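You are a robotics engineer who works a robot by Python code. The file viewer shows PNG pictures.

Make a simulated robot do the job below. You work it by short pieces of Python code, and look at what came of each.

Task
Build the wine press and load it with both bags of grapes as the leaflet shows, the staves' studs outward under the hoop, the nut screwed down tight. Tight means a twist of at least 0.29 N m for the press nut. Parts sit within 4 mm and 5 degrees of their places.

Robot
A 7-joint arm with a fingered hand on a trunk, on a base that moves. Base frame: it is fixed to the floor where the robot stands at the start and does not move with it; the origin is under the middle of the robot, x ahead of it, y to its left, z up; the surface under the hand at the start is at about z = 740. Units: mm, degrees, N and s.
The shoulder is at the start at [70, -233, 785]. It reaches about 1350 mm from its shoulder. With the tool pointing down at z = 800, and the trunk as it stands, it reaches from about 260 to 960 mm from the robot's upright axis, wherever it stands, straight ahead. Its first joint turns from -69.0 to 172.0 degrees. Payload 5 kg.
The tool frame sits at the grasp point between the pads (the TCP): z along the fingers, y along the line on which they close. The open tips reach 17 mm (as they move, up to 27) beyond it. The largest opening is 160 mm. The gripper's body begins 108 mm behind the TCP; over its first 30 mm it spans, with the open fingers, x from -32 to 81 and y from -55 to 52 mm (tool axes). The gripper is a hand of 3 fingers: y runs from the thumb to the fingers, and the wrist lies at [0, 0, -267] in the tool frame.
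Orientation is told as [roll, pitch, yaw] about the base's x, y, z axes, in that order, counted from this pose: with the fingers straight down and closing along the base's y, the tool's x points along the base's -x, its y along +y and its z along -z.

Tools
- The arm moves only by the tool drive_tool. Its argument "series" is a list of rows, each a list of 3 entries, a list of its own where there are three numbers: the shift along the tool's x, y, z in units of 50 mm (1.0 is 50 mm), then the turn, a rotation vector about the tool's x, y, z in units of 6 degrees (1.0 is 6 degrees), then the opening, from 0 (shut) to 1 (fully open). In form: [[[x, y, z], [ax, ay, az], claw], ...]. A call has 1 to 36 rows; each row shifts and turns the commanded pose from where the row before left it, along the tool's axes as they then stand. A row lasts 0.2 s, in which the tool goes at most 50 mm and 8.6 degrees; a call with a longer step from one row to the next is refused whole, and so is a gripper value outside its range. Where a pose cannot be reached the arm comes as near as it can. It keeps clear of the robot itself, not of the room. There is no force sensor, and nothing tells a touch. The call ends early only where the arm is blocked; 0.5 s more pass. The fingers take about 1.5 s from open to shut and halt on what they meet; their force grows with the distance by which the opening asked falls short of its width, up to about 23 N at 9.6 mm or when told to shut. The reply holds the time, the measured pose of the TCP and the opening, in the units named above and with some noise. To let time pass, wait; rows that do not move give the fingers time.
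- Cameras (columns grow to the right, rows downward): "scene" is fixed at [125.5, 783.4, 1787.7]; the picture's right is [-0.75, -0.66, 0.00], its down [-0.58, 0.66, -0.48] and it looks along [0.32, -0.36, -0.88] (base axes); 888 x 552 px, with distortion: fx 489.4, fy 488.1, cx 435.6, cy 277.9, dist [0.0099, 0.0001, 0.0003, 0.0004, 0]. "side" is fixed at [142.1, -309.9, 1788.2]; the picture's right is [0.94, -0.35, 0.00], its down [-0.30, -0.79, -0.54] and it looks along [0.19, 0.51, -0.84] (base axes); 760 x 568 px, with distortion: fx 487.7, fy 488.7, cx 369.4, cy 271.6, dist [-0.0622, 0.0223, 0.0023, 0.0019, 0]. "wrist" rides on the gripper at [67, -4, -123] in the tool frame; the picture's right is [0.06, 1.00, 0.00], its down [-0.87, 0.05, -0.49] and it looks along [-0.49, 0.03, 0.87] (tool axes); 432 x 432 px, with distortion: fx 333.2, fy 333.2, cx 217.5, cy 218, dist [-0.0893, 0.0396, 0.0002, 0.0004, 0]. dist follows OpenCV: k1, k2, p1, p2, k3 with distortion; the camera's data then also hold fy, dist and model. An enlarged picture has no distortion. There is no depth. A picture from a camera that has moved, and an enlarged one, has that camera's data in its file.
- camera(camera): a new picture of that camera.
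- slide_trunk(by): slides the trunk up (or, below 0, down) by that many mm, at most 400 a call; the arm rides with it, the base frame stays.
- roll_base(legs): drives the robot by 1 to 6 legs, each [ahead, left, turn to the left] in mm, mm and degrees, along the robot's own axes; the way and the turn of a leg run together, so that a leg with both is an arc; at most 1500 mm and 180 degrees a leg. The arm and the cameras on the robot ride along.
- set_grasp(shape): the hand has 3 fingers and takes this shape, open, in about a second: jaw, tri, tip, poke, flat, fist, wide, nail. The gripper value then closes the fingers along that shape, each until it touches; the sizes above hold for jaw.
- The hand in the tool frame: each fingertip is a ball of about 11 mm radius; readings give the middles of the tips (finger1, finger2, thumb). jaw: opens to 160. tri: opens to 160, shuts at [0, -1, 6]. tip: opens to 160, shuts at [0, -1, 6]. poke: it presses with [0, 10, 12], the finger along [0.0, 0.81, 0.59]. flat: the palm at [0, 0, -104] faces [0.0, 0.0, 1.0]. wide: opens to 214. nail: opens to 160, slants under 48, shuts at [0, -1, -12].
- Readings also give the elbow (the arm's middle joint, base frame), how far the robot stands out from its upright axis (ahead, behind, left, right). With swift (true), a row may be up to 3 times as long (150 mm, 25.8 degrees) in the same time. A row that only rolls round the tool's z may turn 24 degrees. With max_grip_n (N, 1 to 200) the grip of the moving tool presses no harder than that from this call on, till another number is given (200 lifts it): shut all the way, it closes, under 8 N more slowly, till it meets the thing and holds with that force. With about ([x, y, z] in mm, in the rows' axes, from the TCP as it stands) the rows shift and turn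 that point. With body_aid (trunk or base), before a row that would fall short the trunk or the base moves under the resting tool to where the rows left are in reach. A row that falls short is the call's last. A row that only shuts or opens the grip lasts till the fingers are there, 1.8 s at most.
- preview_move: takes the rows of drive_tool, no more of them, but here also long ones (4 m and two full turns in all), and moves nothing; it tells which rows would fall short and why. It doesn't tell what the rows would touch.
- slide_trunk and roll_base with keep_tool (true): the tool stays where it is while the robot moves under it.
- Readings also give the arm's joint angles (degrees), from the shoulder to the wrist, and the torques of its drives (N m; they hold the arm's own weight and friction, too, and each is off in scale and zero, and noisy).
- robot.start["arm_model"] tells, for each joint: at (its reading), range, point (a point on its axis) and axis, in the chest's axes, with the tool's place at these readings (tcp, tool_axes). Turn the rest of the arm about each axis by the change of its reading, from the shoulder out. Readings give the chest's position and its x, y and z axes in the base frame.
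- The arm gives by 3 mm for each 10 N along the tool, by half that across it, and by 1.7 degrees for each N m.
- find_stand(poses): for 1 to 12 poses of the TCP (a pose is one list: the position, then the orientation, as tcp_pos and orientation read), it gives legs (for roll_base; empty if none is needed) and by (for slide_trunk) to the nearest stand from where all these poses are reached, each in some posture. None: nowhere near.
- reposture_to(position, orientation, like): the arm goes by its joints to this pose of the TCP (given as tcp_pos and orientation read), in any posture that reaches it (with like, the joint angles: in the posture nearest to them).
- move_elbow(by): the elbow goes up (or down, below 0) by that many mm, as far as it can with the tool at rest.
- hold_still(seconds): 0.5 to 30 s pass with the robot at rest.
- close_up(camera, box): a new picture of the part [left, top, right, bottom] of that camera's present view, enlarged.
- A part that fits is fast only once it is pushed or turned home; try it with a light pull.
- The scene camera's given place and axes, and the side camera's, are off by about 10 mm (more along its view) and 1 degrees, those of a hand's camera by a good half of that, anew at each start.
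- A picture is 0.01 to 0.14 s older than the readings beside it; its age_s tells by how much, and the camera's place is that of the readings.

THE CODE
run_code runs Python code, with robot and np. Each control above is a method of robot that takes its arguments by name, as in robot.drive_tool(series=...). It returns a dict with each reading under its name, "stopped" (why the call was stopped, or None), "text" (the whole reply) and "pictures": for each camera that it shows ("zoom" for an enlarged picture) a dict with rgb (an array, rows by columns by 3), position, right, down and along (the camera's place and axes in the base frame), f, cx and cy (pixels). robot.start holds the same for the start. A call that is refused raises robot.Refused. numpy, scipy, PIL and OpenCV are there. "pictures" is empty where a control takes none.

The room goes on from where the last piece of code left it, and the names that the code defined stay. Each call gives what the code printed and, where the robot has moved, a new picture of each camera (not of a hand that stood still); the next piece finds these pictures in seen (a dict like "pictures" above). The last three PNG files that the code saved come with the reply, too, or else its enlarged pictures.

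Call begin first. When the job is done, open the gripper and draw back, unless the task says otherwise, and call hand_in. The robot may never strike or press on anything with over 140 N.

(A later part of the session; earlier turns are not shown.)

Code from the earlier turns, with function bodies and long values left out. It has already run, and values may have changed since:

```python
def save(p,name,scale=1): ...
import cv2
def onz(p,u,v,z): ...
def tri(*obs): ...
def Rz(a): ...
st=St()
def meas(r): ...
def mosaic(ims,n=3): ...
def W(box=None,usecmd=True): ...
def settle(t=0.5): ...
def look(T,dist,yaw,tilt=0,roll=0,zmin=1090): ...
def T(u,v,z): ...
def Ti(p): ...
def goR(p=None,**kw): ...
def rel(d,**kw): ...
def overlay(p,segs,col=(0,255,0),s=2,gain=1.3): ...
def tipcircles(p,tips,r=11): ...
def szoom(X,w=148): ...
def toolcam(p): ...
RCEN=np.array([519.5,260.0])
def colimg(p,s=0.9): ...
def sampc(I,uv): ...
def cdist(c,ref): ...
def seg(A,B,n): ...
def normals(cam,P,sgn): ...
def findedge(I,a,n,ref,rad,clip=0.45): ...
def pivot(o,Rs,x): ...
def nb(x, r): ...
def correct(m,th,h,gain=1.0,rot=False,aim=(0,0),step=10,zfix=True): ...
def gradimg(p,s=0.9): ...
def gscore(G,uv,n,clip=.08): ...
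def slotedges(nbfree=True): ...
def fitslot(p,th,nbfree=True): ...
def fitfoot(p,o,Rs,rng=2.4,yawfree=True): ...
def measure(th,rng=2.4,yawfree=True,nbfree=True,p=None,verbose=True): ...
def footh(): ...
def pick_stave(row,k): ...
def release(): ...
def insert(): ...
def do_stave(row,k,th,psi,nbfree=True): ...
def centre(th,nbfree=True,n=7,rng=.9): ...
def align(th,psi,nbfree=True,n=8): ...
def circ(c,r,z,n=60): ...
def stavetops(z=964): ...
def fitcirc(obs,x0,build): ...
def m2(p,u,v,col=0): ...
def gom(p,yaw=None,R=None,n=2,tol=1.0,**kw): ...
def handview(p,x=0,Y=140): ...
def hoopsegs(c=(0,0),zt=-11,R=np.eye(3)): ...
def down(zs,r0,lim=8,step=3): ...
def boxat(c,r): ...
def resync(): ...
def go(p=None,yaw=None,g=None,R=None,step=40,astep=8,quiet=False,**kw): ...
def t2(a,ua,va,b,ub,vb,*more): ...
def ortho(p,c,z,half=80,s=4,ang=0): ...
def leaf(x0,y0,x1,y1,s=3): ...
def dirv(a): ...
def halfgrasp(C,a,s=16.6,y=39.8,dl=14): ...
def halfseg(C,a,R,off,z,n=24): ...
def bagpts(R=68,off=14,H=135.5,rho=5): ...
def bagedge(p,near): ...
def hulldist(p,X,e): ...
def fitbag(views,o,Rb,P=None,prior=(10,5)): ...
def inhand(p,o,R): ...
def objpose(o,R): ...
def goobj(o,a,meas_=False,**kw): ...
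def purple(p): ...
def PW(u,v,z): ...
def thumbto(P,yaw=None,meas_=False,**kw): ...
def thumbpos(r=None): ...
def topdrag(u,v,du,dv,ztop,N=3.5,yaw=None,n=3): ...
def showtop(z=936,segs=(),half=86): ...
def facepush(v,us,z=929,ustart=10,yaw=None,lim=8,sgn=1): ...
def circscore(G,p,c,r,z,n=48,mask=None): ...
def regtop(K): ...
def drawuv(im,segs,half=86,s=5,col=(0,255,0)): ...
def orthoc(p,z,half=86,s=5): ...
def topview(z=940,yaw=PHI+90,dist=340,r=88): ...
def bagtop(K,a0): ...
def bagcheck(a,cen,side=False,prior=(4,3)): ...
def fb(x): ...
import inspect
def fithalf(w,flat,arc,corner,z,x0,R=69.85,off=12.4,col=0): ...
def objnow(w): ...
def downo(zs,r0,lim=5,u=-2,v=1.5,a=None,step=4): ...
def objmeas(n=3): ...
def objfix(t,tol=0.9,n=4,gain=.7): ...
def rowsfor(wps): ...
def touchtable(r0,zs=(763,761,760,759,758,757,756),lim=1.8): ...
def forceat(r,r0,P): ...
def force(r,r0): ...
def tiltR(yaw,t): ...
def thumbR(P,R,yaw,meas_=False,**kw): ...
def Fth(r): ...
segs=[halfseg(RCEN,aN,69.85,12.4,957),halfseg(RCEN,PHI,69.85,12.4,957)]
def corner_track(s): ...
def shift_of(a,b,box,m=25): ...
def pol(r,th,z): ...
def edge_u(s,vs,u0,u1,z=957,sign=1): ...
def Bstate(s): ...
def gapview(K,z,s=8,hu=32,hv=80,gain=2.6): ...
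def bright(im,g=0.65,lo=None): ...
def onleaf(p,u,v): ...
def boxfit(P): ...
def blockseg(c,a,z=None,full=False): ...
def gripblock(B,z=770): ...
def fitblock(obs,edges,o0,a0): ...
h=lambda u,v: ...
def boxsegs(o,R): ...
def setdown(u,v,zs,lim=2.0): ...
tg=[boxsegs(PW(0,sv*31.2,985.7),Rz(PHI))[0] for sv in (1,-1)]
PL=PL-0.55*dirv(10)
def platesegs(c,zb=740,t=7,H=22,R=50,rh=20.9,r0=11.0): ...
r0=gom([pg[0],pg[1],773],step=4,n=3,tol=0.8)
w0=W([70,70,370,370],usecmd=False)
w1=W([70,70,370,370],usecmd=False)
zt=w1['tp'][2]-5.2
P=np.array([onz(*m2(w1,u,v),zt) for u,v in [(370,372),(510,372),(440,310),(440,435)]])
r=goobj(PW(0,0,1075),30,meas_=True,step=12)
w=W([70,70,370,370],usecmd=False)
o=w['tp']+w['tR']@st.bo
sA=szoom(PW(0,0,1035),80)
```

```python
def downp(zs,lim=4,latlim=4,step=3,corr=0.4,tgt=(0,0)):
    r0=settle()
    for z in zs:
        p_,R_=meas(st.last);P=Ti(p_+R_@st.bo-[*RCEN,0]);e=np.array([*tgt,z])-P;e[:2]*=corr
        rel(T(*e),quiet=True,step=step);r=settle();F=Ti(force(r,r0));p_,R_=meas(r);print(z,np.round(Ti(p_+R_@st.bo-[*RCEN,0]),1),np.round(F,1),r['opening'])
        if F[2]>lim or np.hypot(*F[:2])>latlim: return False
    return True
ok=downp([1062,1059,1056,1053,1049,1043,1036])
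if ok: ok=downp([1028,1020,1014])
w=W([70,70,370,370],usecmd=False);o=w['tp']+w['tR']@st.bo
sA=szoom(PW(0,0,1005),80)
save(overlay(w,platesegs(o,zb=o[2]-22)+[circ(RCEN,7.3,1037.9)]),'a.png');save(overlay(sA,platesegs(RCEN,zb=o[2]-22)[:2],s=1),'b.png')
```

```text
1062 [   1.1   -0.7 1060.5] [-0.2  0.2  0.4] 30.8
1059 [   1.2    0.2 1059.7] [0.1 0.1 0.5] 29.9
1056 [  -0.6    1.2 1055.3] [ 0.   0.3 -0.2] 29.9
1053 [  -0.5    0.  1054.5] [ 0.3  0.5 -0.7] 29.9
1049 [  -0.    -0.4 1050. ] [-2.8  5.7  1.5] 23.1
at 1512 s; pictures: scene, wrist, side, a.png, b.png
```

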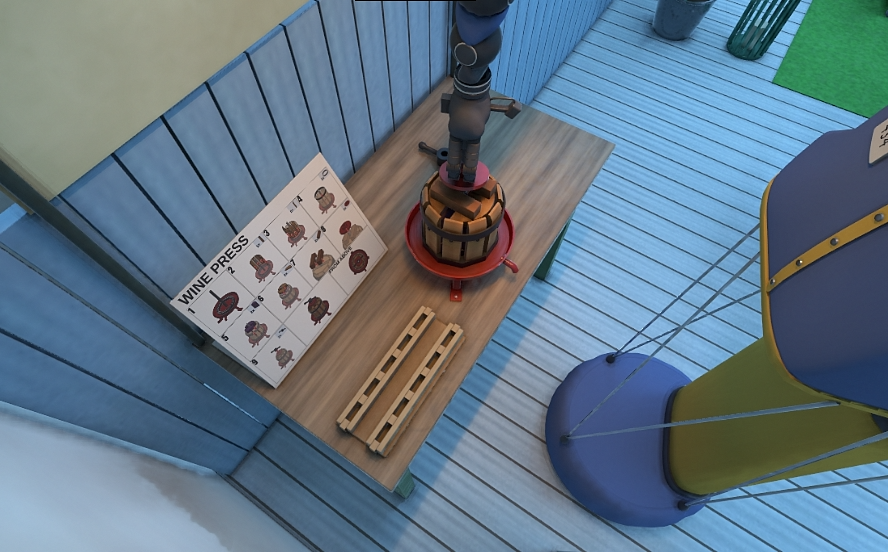

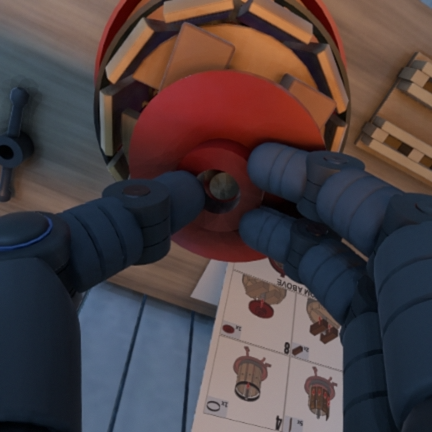

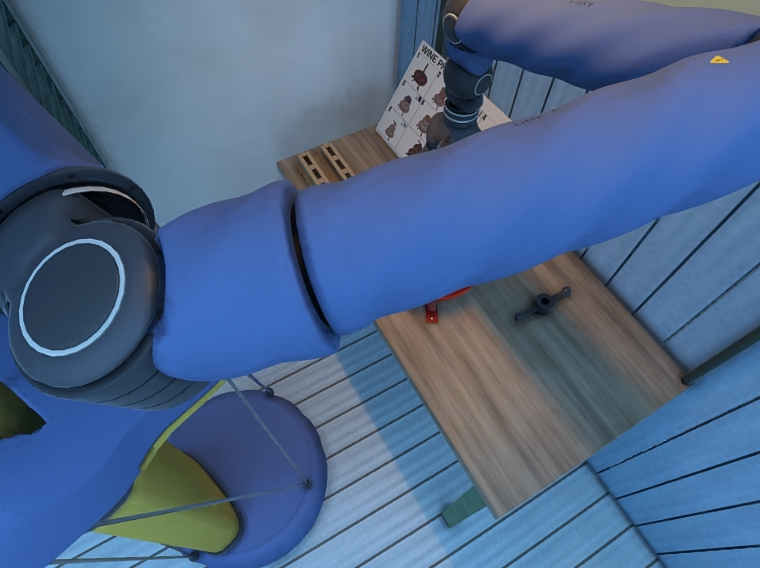

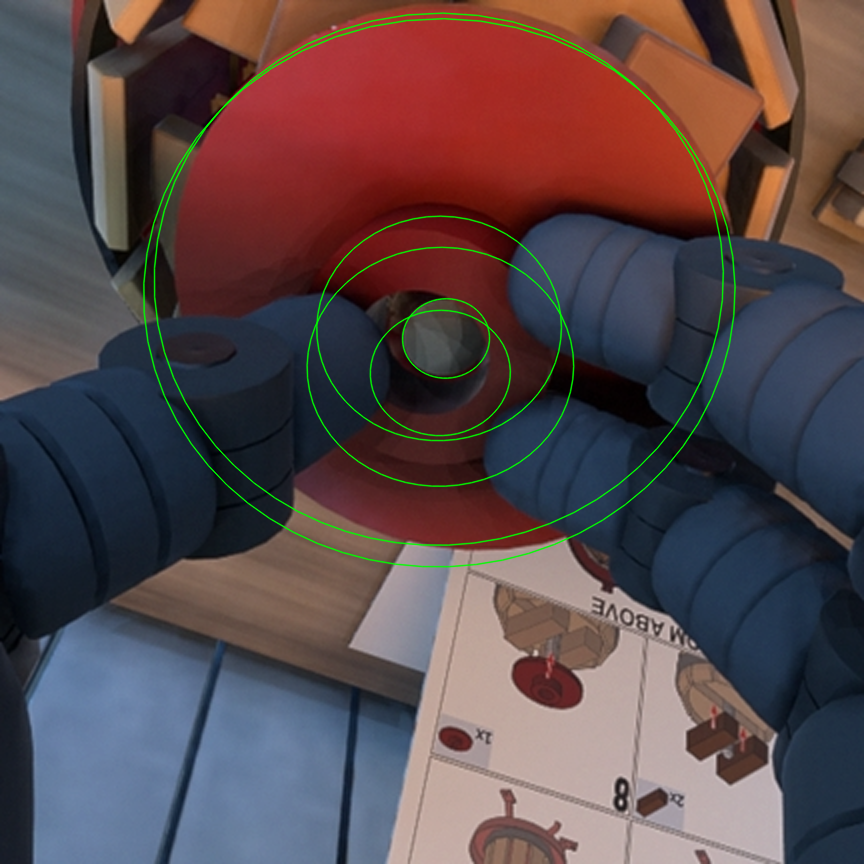

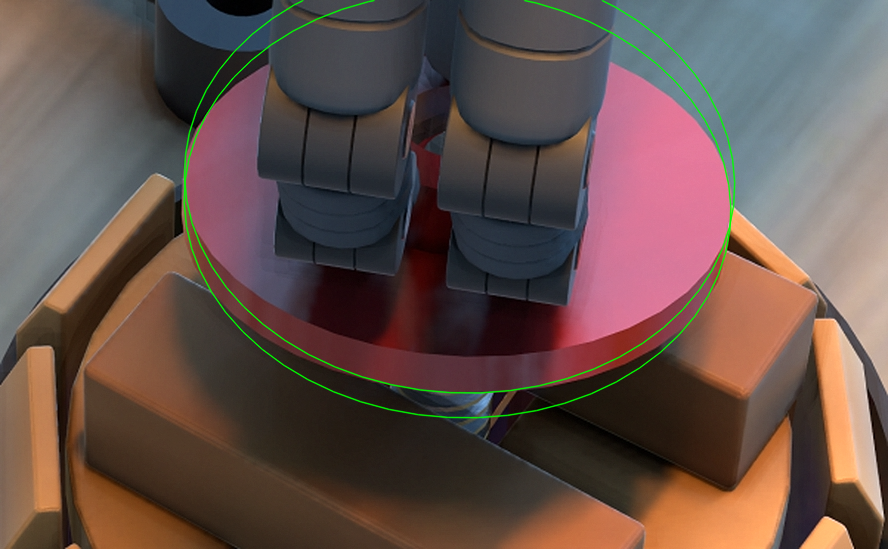

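```python
print(st.last['fingertips']);r0=st.last
ims=[]
for g in [0.12,0.16,0.19,0.22,0.25,0.28]:
    r=goR(g=g,quiet=True);r=settle();print(g,r['opening'],r['fingertips'],np.round(Ti(force(r,r0)),1))
    s_=szoom(PW(0,0,1005),80);ims.append(cv2.resize(s_['rgb'],None,fx=.7,fy=.7))
save(mosaic(ims,3),'a.png')
```

```text
[[14.7, 21.6, 5.0], [-15.5, 20.6, 6.2], [0.0, -17.5, 2.6]]
0.12 22.4 [[14.3, 22.9, 6.0], [-15.4, 21.9, 6.0], [0.0, -17.5, 2.6]] [-0.1  0.2  1.4]
0.16 26.1 [[15.2, 23.7, 6.4], [-15.6, 22.7, 6.5], [-0.7, -19.4, 3.9]] [ 2.8 -6.4  4.1]
0.19 31.0 [[15.6, 24.6, 5.7], [-15.2, 25.1, 5.3], [-0.3, -26.6, 4.0]] [ 3.1 -4.9  3.3]
0.22 36.4 [[15.5, 28.6, 5.8], [-14.7, 28.4, 5.1], [-0.7, -28.6, 5.3]] [ 3.2 -5.7  3.9]
0.25 41.1 [[14.4, 30.1, 5.5], [-14.7, 30.3, 5.9], [-0.1, -32.0, 4.4]] [ 3.1 -5.1  3.1]
0.28 45.2 [[14.9, 32.7, 5.7], [-15.1, 33.2, 6.2], [0.3, -34.4, 4.7]] [ 2.8 -5.4  3.5]
at 1519 s; pictures: scene, wrist, side, a.png
```

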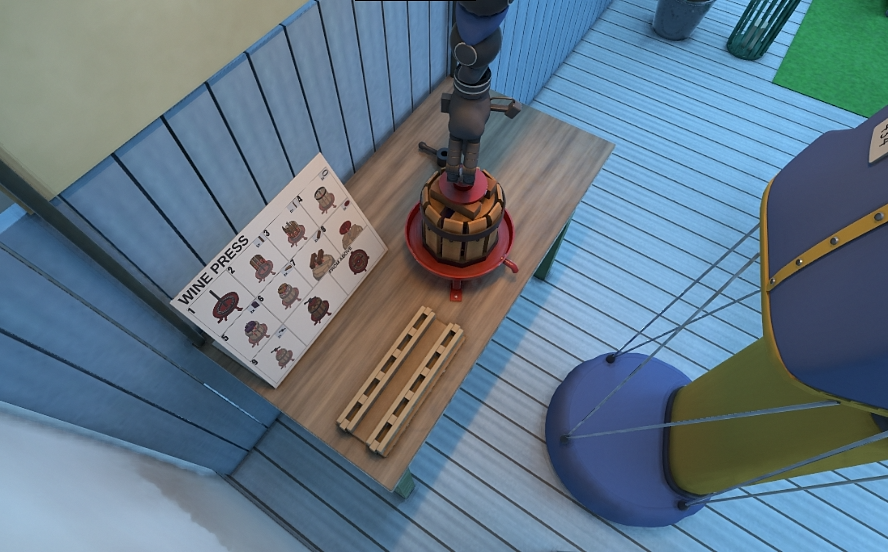

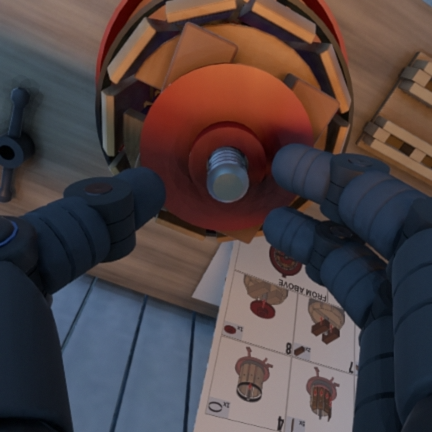

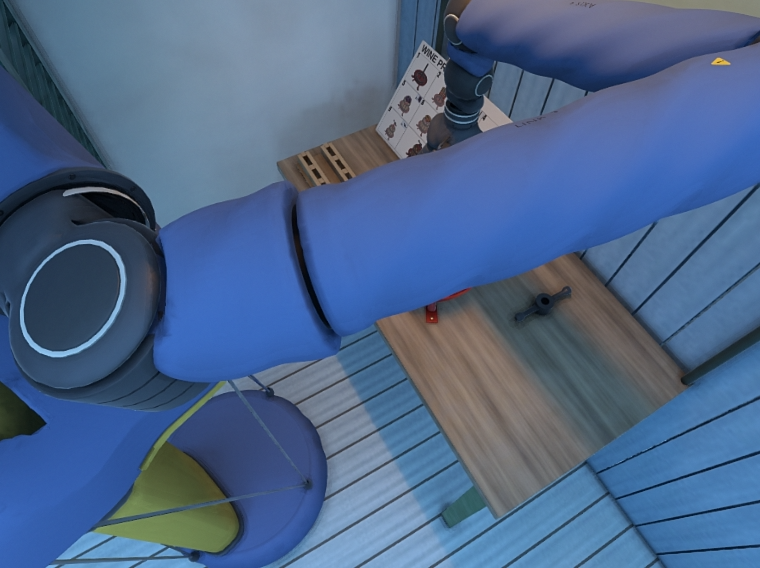

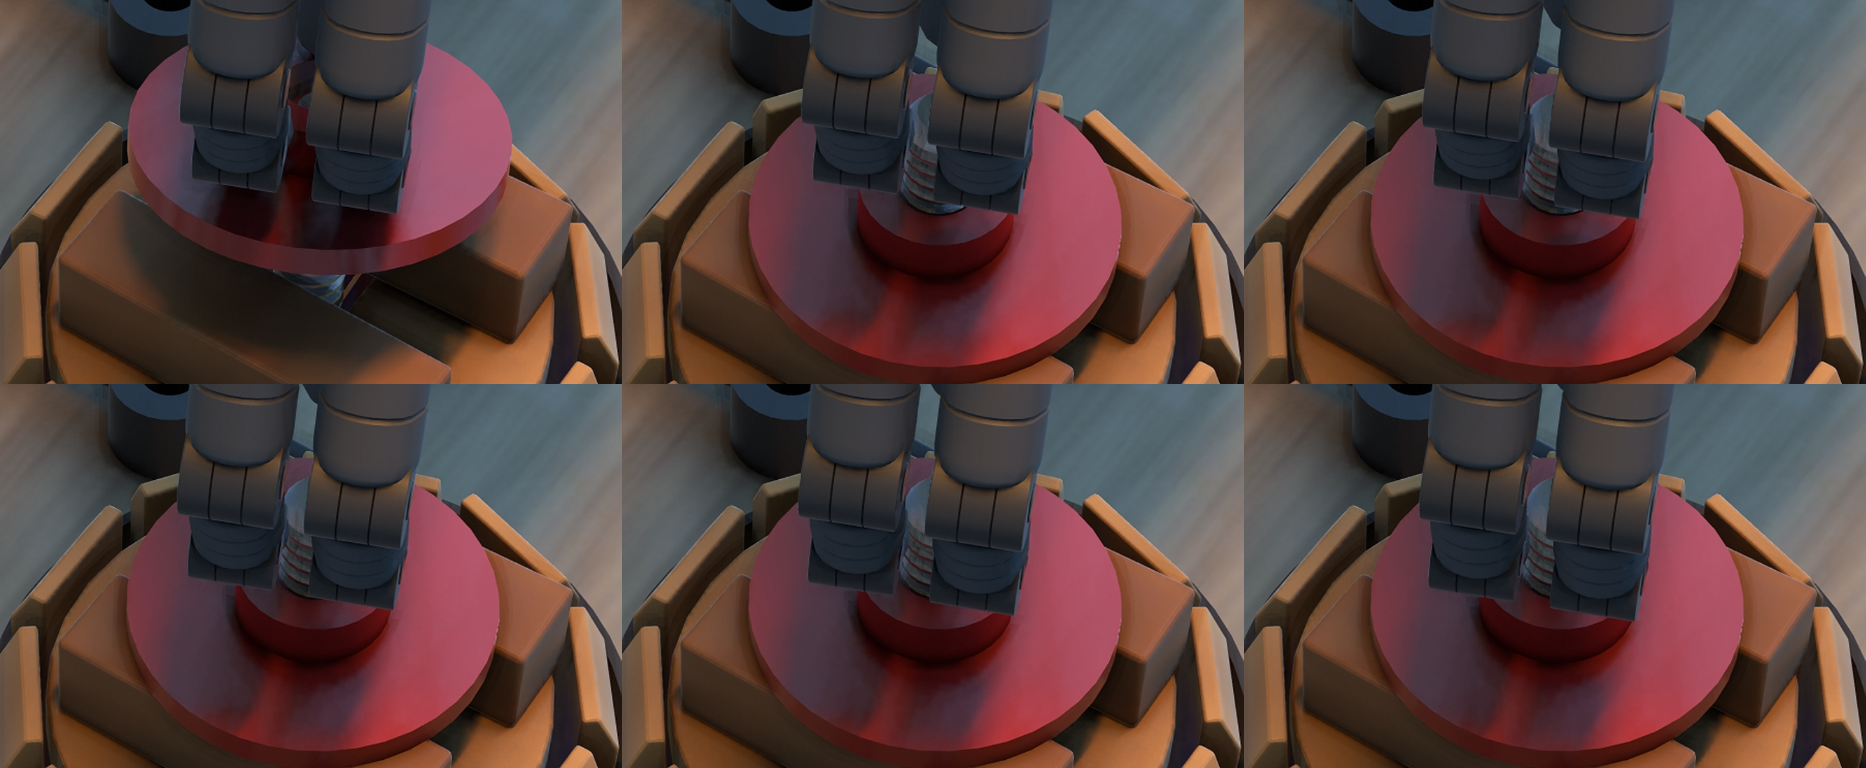

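```python
rel([0,0,70],step=20,quiet=True);goR(g=1,quiet=True,max_grip_n=200)
K=topview(985)
im=orthoc(K,985.7);drawuv(im,tg+segs[:0]);im2=orthoc(K,992.7);drawuv(im2,[circ(RCEN,50,992.7)]);im3=orthoc(K,957);drawuv(im3,segs)
save(mosaic([im,im3],2),'a.png')
NT=np.array([733,66.4,772])
go([650,110,1110],98.3);go([700,70,950],98.3)
look(NT,240,98.3,25,0,zmin=860)
wa=W(boxat(NT-[0,0,12],92),usecmd=False);wa2=W(boxat(NT-[0,0,12],28),usecmd=False)
look(NT,220,98.3,-15,0,zmin=830)
wb=W(boxat(NT-[0,0,12],92),usecmd=False);wb2=W(boxat(NT-[0,0,12],28),usecmd=False)
def nutsegs(c,a,H=32,rh=21.5,r0=10.5,zh=16,L=87.5,rb=6.5):
    zb=c[2]-H;c0=np.array([c[0],c[1],zb+zh]);d=dirv(a);n=dirv(a+90)
    return [circ(c,rh,c[2]),circ(c,rh,zb),circ(c,r0,c[2]),np.array([c0-L*d,c0+L*d])]+[circ(c0+s*(L-10)*d,10,zb+zh) for s in (1,-1)]
B_=lambda p:dict(p,rgb=bright(p['rgb'],0.7))
save(mosaic([overlay(B_(p),nutsegs(NT,9),gain=1) for p in (wa,wb)],2),'b.png');save(mosaic([overlay(B_(p),nutsegs(NT,9)[:3],gain=1) for p in (wa2,wb2)],2),'c.png')
```

```text
reg [ 0.88 -0.5   0.  ]
go [ 650.  110. 1110.] 98.3 err [ 0.   2.3 -5.4] [ 0.   0.  -0.1] open 159.8 q [ 127   40 -144  111  -55   16  -10]
go [700.  70. 950.] 98.3 err [ 0.5  2.  -0.9] [-0.17 -0.23  0.1 ] open 159.8 q [ 103   48 -126   99  -63    4  -24]
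go [737.59  58.34 873.22] 98.3 err [-0.99  2.16 -1.82] [ 0.21 -0.06  0.24] open 159.8 q [  94   30 -133   83  -73    0  -20]
go [744.07   9.7  830.  ] 98.3 err [ 0.93  3.3  -2.7 ] [-0.09 -0.11 -0.03] open 159.8 q [  84   57 -117   86  -48    8  -43]
at 1533 s; pictures: scene, wrist, side, a.png, b.png, c.png
```

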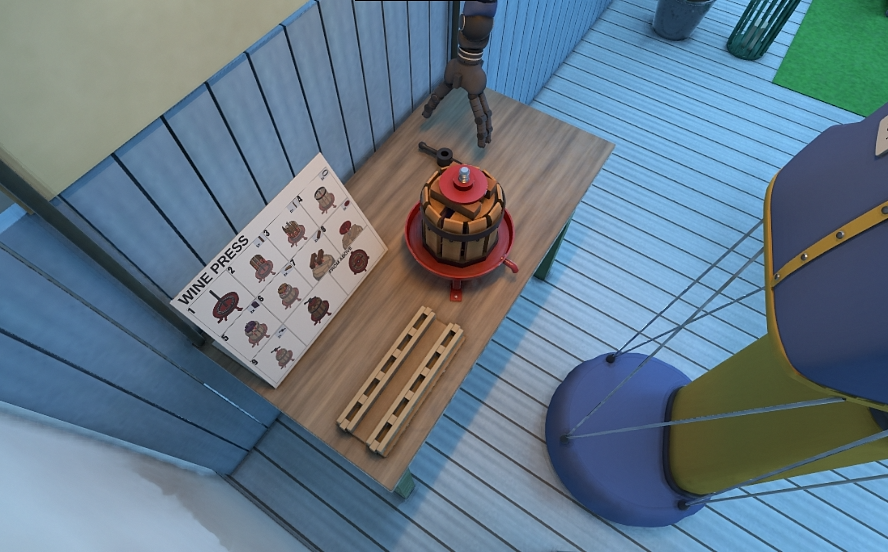

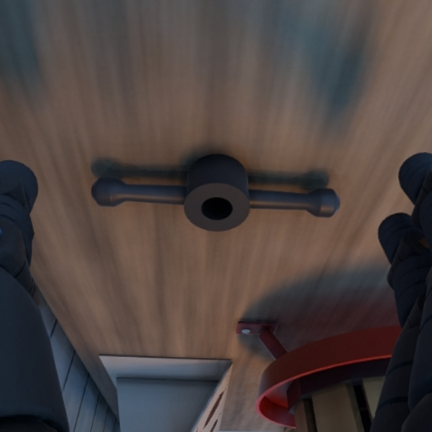

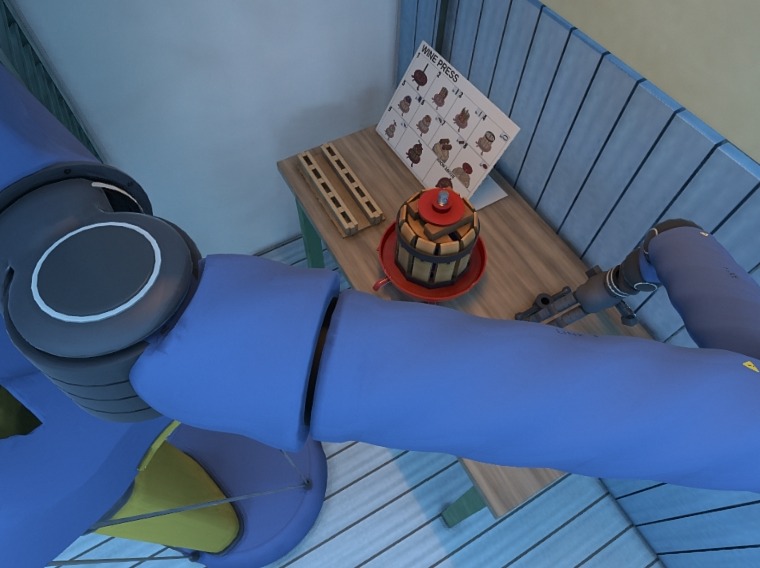

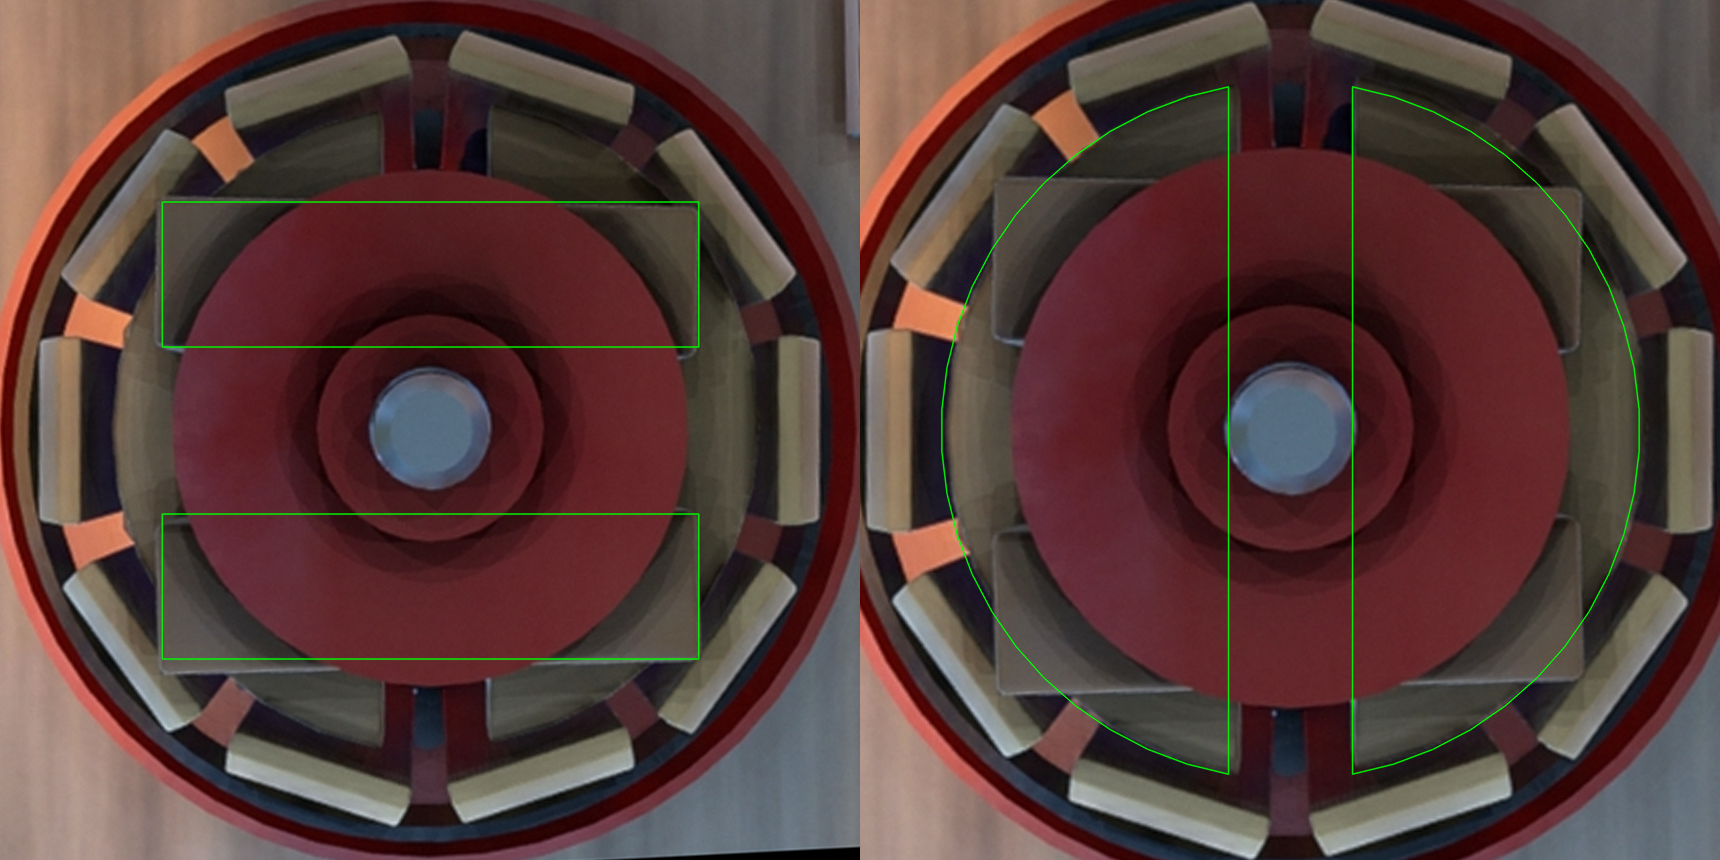

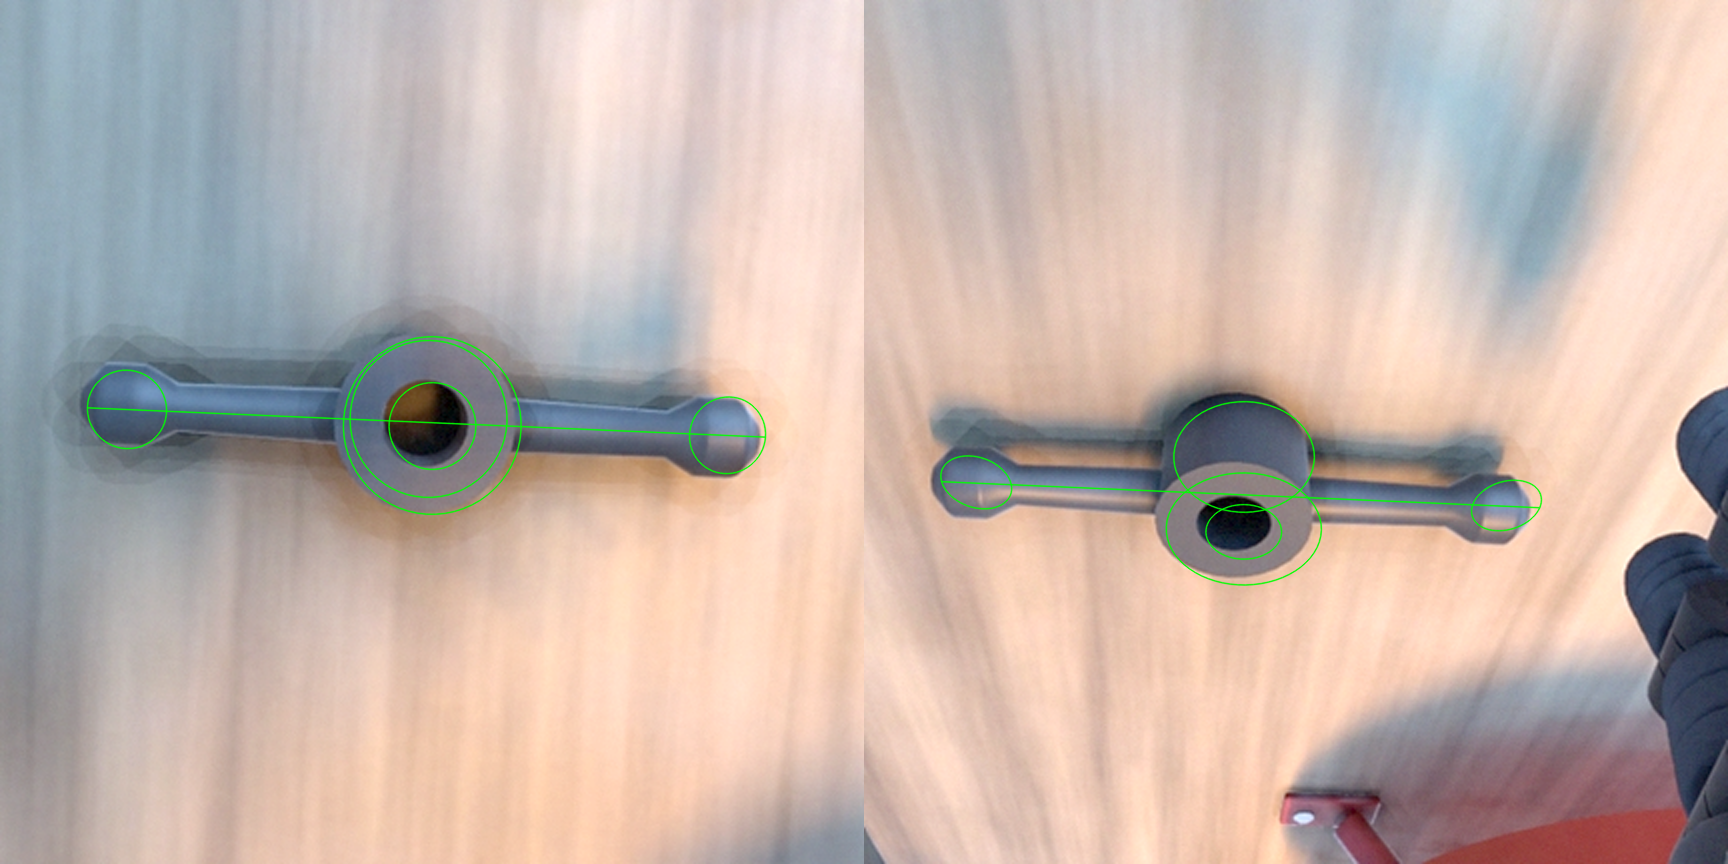

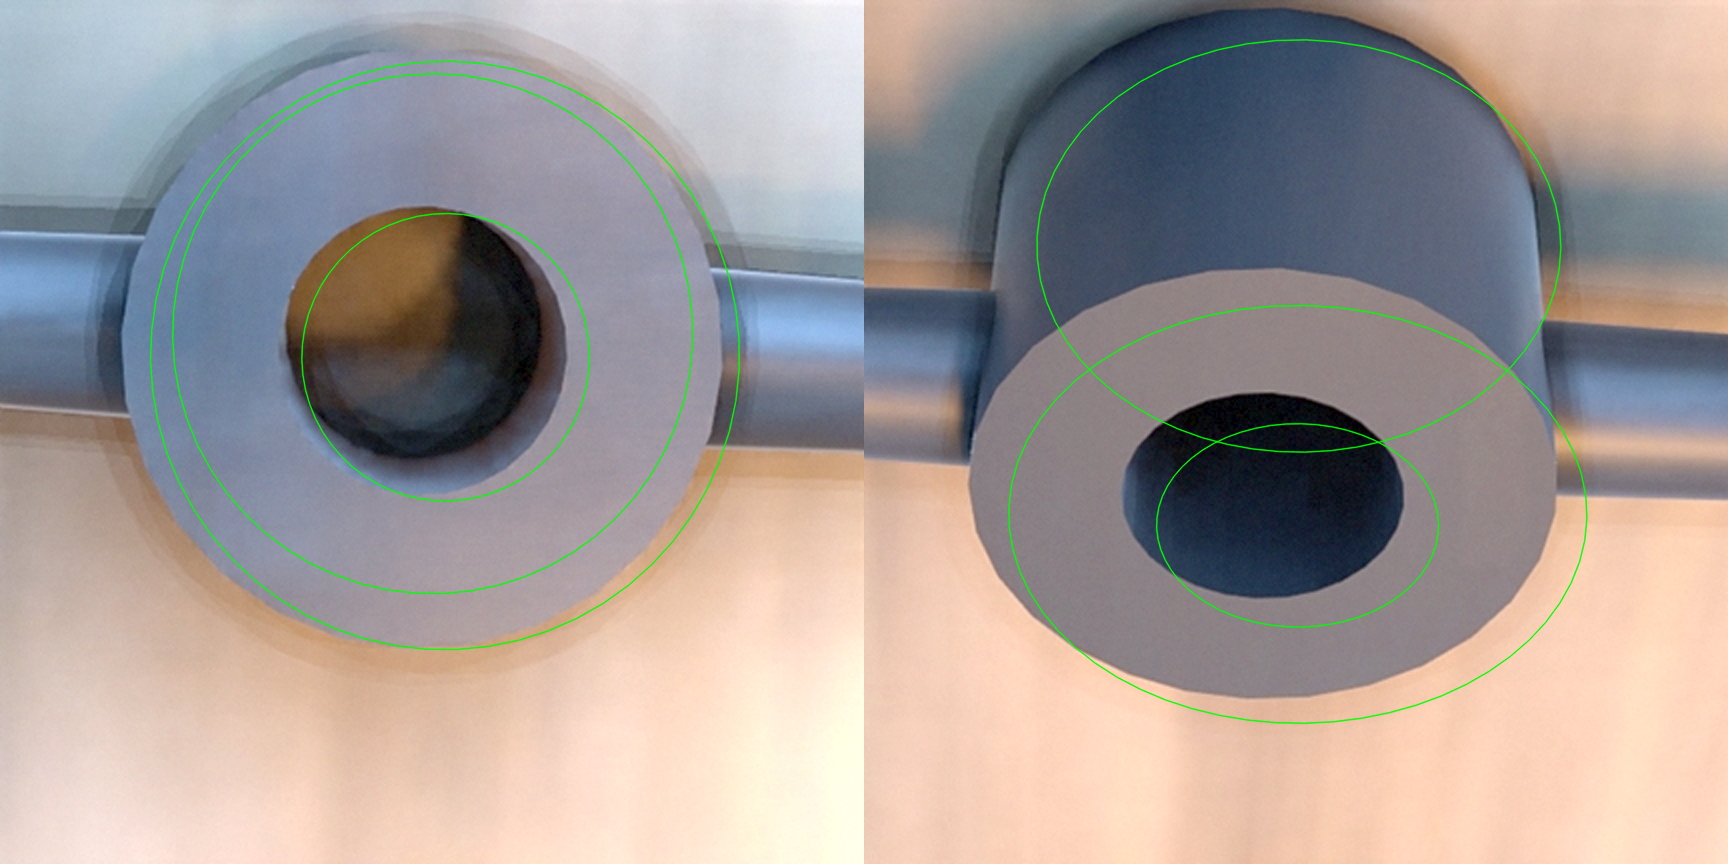

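```python
X,res=tri(m2(wa2,425,348),m2(wb2,1263,493,1));print(X,res)
k1=onz(*m2(wa,122,404),755.5);k2=onz(*m2(wa,721,436),755.5);aNut=np.degrees(np.arctan2(*(k1-k2)[1::-1]));print(k1,k2,aNut,(k1+k2)/2)
NT=X.copy();NH=NT[2]-740
def nutsegs(c,a,H=None,rh=21.9,r0=10.35,L=88,rb=6.5):
    H=NH;zh=H/2;zb=c[2]-H;c0=np.array([c[0],c[1],zb+zh]);d=dirv(a)
    return [circ(c,rh,c[2]),circ(c,rh,zb),circ(c,r0,c[2]),np.array([c0-L*d,c0+L*d])]+[circ(c0+s*(L-10.5)*d,10.5,zb+zh) for s in (1,-1)]
yg=aNut;pg=NT-2.2*dirv(yg+90)
go([720,50,900],60);go([pg[0],pg[1],860],yg,g=0.38)
r=gom([pg[0],pg[1],790],yg)
r0=gom([pg[0],pg[1],764.5],step=6,n=3,tol=0.8)
w=W([20,20,412,412],usecmd=False);save(overlay(B_(w),nutsegs(NT,aNut)+tipcircles(w,r0['fingertips'],10.5),gain=1),'a.png');print(w['tR'].T@(NT-w['tp']))
```

```text
[735.05  66.28 768.8 ] [0.6, 0.6]
[811.02  77.53 755.5 ] [657.81  54.86 755.5 ] 8.418244005920203 [734.41  66.2  755.5 ]
go [720.  50. 900.] 60 err [ 1.  -0.1  0.4] [-0.05 -0.09 -0.1 ] open 159.8 q [  88   51 -111   93  -67   -3    6]
go [735.37  64.1  860.  ] 8.4 err [-0.17  2.6  -0.5 ] [0.1  0.01 0.18] open 61.8 q [  80   49 -103   87  -69   -6   54]
at [735.2, 65.0, 790.4] [0.1, 0.0, 8.7] open 60.9 q [  75   47 -104   82  -64   -7   51]
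at [734.6, 63.8, 765.0] [0.1, 0.0, 8.7] open 60.9 q [  73   47 -103   80  -63   -7   50]
[ 0.24  3.09 -4.05]
at 1542 s; pictures: scene, wrist, side, a.png
```

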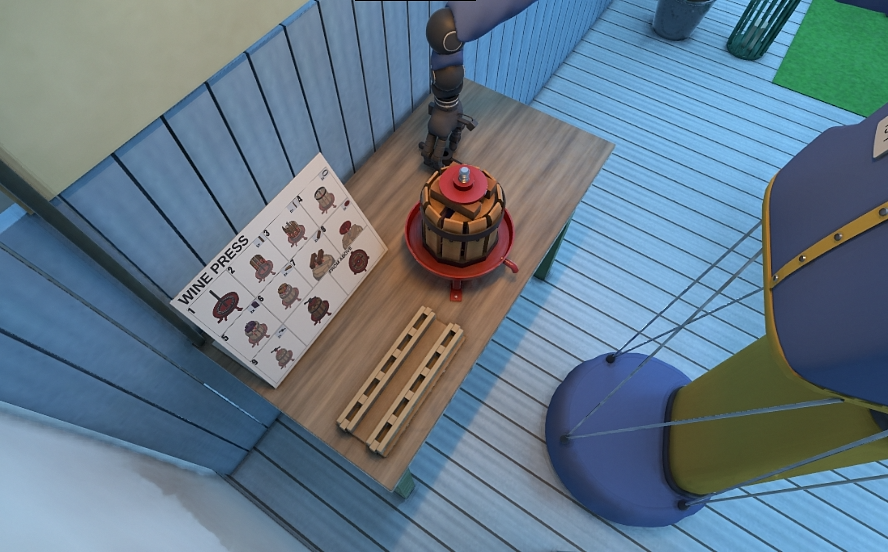

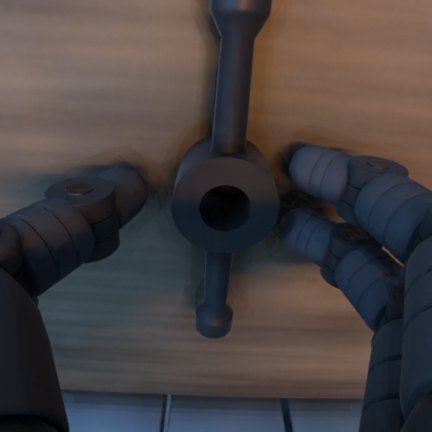

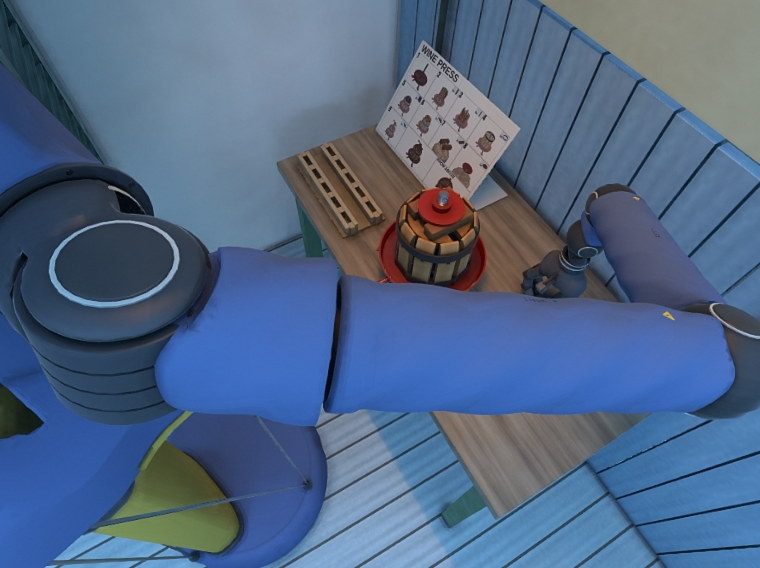

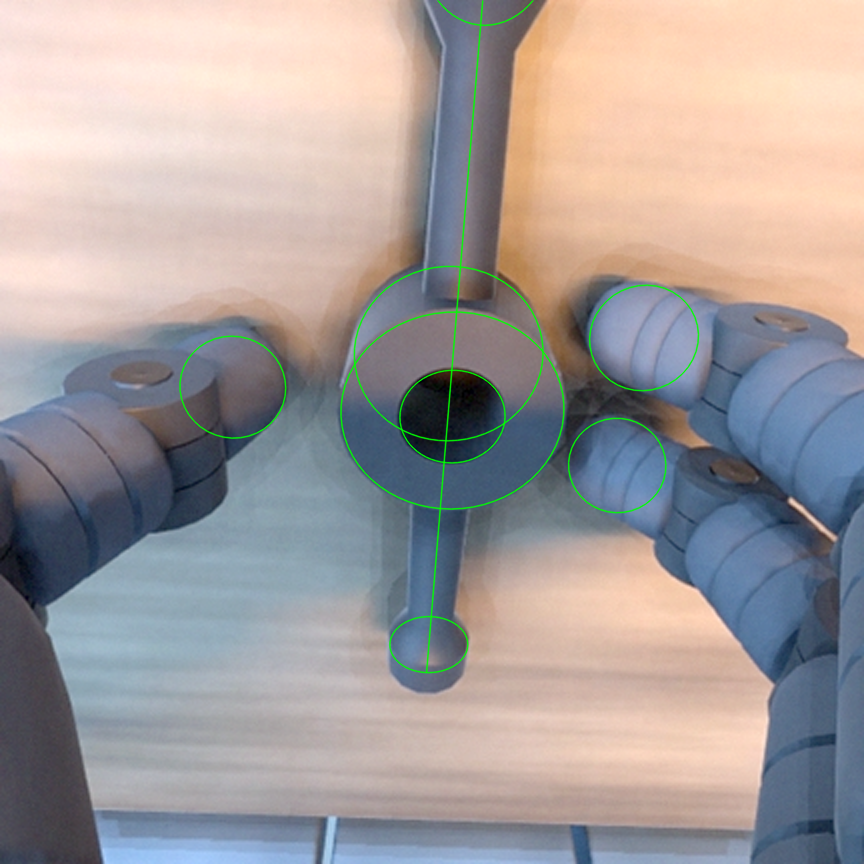

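```python
rel([0,0,-2],quiet=True);r0=settle();print(r0['tcp_pos'])
for g in [0.32,0.28,0.24,0.20,0.16,0.05]:
    r=goR(g=g,quiet=True,max_grip_n=200);r=settle();print(g,r['opening'],r['fingertips'],r['tcp_pos'],force(r,r0))
w0=W([120,110,320,310],usecmd=False)
rel([0,0,6],step=2,quiet=True);rel([0,0,14],step=5,quiet=True);r=settle(2);print(r['opening'],r['fingertips'],r['tcp_pos'],force(r,r0))
w1=W([120,110,320,310],usecmd=False)
save(mosaic([overlay(B_(w0),nutsegs(NT,aNut),gain=1),overlay(B_(w1),[],gain=1)],2),'a.png')
```

```text
[737.3, 65.1, 761.3]
0.32 50.9 [[14.7, 36.3, 6.8], [-14.8, 36.0, 7.2], [0.7, -36.9, 5.1]] [737.2, 65.1, 761.4] [ 0.47  0.73 -0.91]
0.28 45.5 [[15.1, 33.2, 5.8], [-15.0, 32.6, 5.7], [-0.7, -35.3, 4.5]] [737.2, 65.1, 761.4] [ 0.11  0.58 -0.33]
0.24 38.3 [[14.8, 30.3, 6.0], [-15.7, 30.1, 5.6], [0.3, -31.0, 4.8]] [737.2, 65.1, 761.4] [ 0.42  0.75 -1.07]
0.2 33.5 [[15.9, 27.5, 6.0], [-15.6, 27.0, 5.9], [0.3, -27.9, 4.7]] [736.5, 64.2, 761.9] [ 0.13  0.68 -1.49]
0.16 31.8 [[14.8, 26.8, 7.1], [-14.6, 26.0, 5.5], [-0.1, -27.2, 4.9]] [736.4, 64.2, 761.9] [ 0.11  1.04 -2.08]
0.05 31.2 [[15.2, 26.7, 6.4], [-14.6, 26.0, 5.5], [-0.1, -27.2, 4.9]] [736.5, 64.1, 761.8] [ 0.4   0.8  -2.36]
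31.0 [[15.2, 26.7, 6.4], [-14.2, 24.5, 5.5], [-0.1, -27.2, 4.9]] [736.2, 63.4, 782.0] [ 0.54  0.28 -4.56]
at 1556 s; pictures: scene, wrist, side, a.png
```

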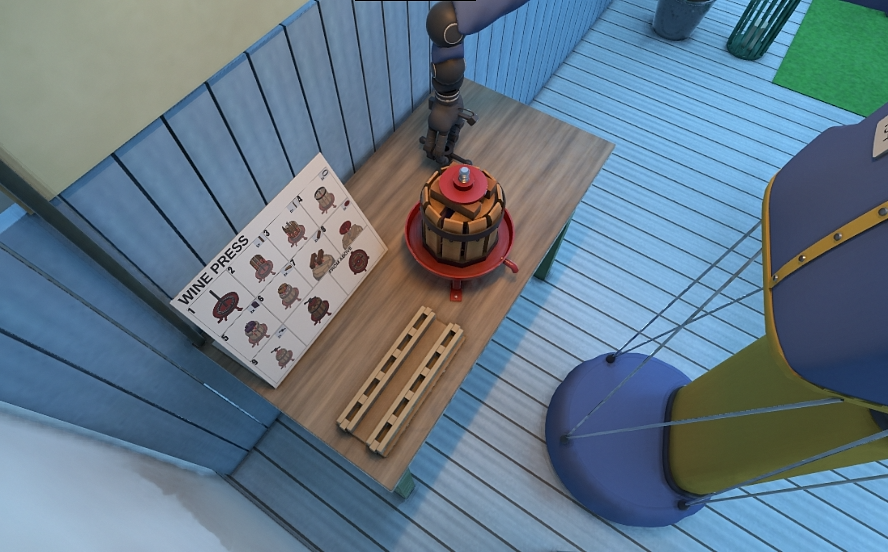

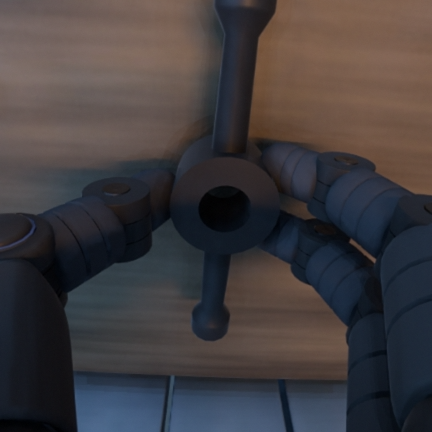

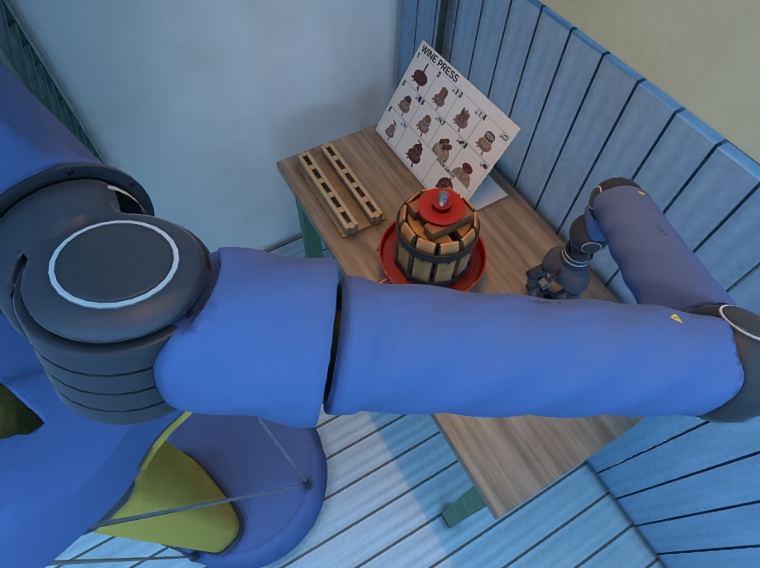

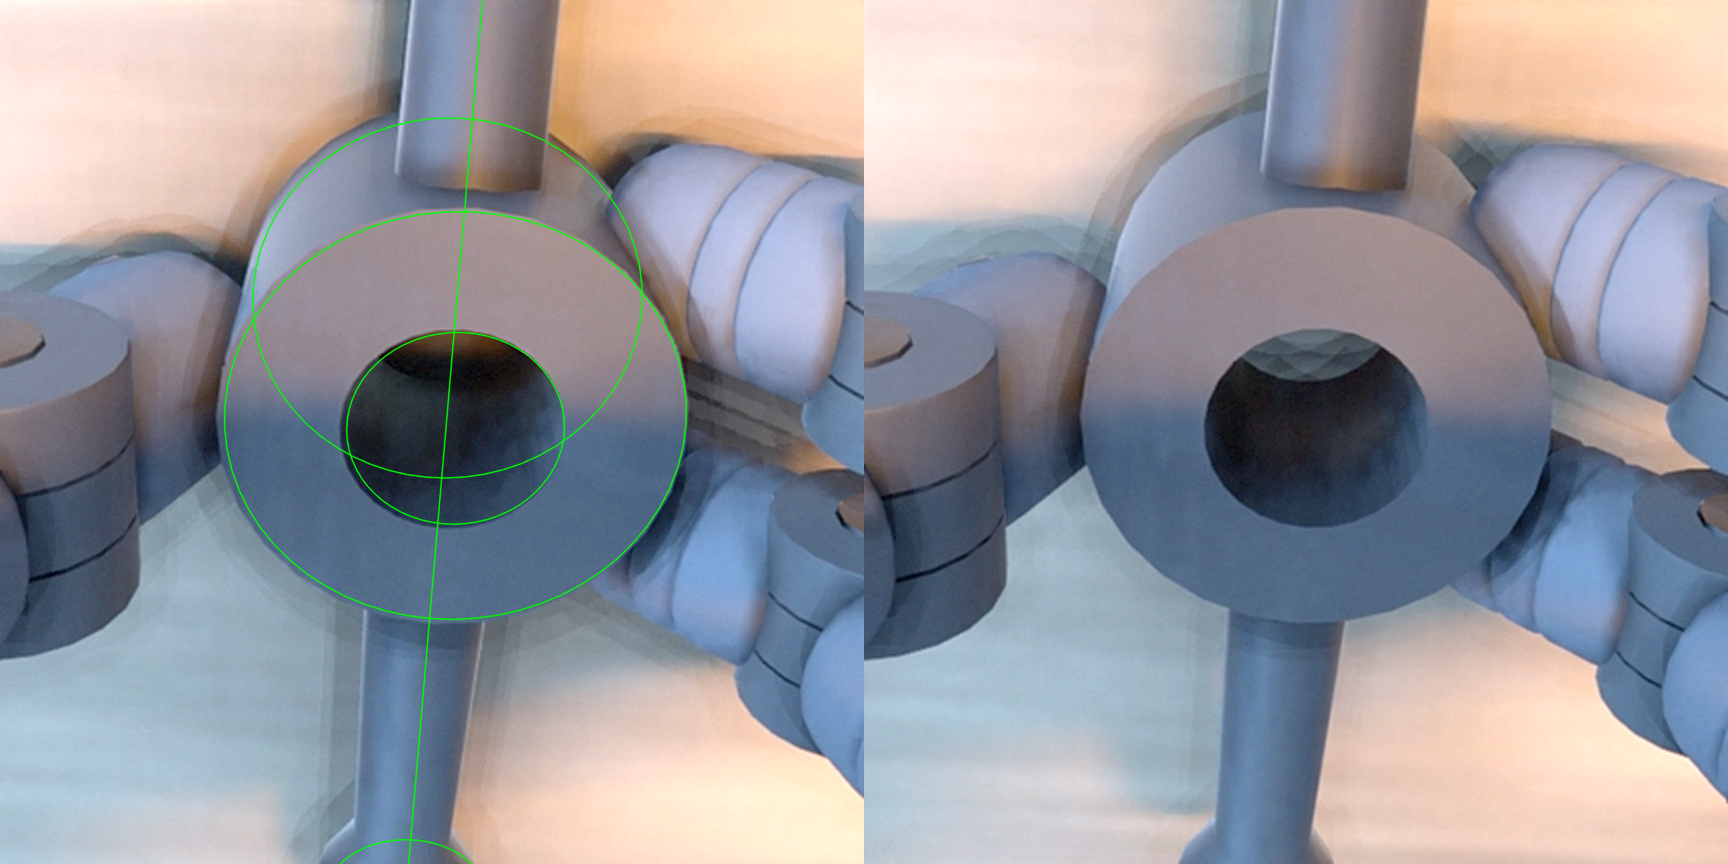

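```python
NH=30
zt=w0['tp'][2]+8.1
P=np.array([onz(*m2(w0,u,v),zt) for u,v in [(341,428),(564,428),(452,329),(452,527)]]);a_=dirv(yg+90)[:2];b_=dirv(yg)[:2]
o=np.r_[P[:2,:2].mean(0)@a_*a_+P[2:,:2].mean(0)@b_*b_,zt];print(np.linalg.norm(P[0]-P[1]),np.linalg.norm(P[2]-P[3]))
st.bo=w0['tR'].T@(o-w0['tp']);st.bR=w0['tR'].T@Rz(yg+0.5);print(st.bo,st.bR)
rel([0,0,40],step=10,quiet=True)
go([710,70,1100],R=st.R,step=22)
goobj(PW(0,0,1110),yg+20,step=20)
goobj(PW(0,0,1110),130,astep=8);goobj(PW(0,0,1110),255,astep=8)
r=goobj(PW(0,0,1085),255,meas_=True,step=10)
objfix([0,0,1073],tol=0.7,gain=.6)
w=W([120,110,320,310],usecmd=False);o=w['tp']+w['tR']@st.bo
sA=szoom(PW(0,0,1040),70)
save(overlay(B_(w),nutsegs(o,255)+[circ(RCEN,7.3,1037.9)],gain=1),'a.png');save(overlay(sA,nutsegs(np.r_[RCEN,o[2]],255)[:3]+[circ(RCEN,20.9,1007.7)],s=1),'b.png')
```

```text
21.015341125083534 21.214754174478475
[ 2.01  2.7  -8.1 ] [[-1.  0. -0.]
 [ 0.  1.  0.]
 [ 0.  0. -1.]]
go [ 710.   70. 1100.] 8.4 err [-1.1  1.   1. ] [ 0.11 -0.08  0.28] open 31.0 q [ 111   51 -119  101  -75   10   65]
go [ 521.83  256.8  1101.98] 28.2 err [ 0.37  3.7  -0.68] [-0.11 -0.04  0.35] open 31.0 q [ 108   35 -113  117  -72    7   76]
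go [ 519.55  261.47 1101.98] 129.8 err [-0.55  2.13 -1.58] [ 0.2  -0.11 -0.23] open 31.0 q [ 114   32 -122  117  -65    9  -23]
go [ 515.67  256.96 1101.98] 254.8 err [-0.67  2.94 -2.98] [0.02 0.01 0.07] open 31.1 q [ 118   30 -128  118  -59   11 -146]
at [516.3, 258.9, 1076.9] [0.0, 0.0, -105.2] open 31.1 q [ 116   30 -129  118  -58    9 -147]
obj [  -0.1    0.1 1085. ] 255.0
obj [   1.    -1.9 1077. ] 255.0
obj [  -0.8   -0.2 1076.1] 255.0
obj [  -0.3   -0.5 1074.3] 255.0
at 1580 s; pictures: scene, wrist, side, a.png, b.png
```

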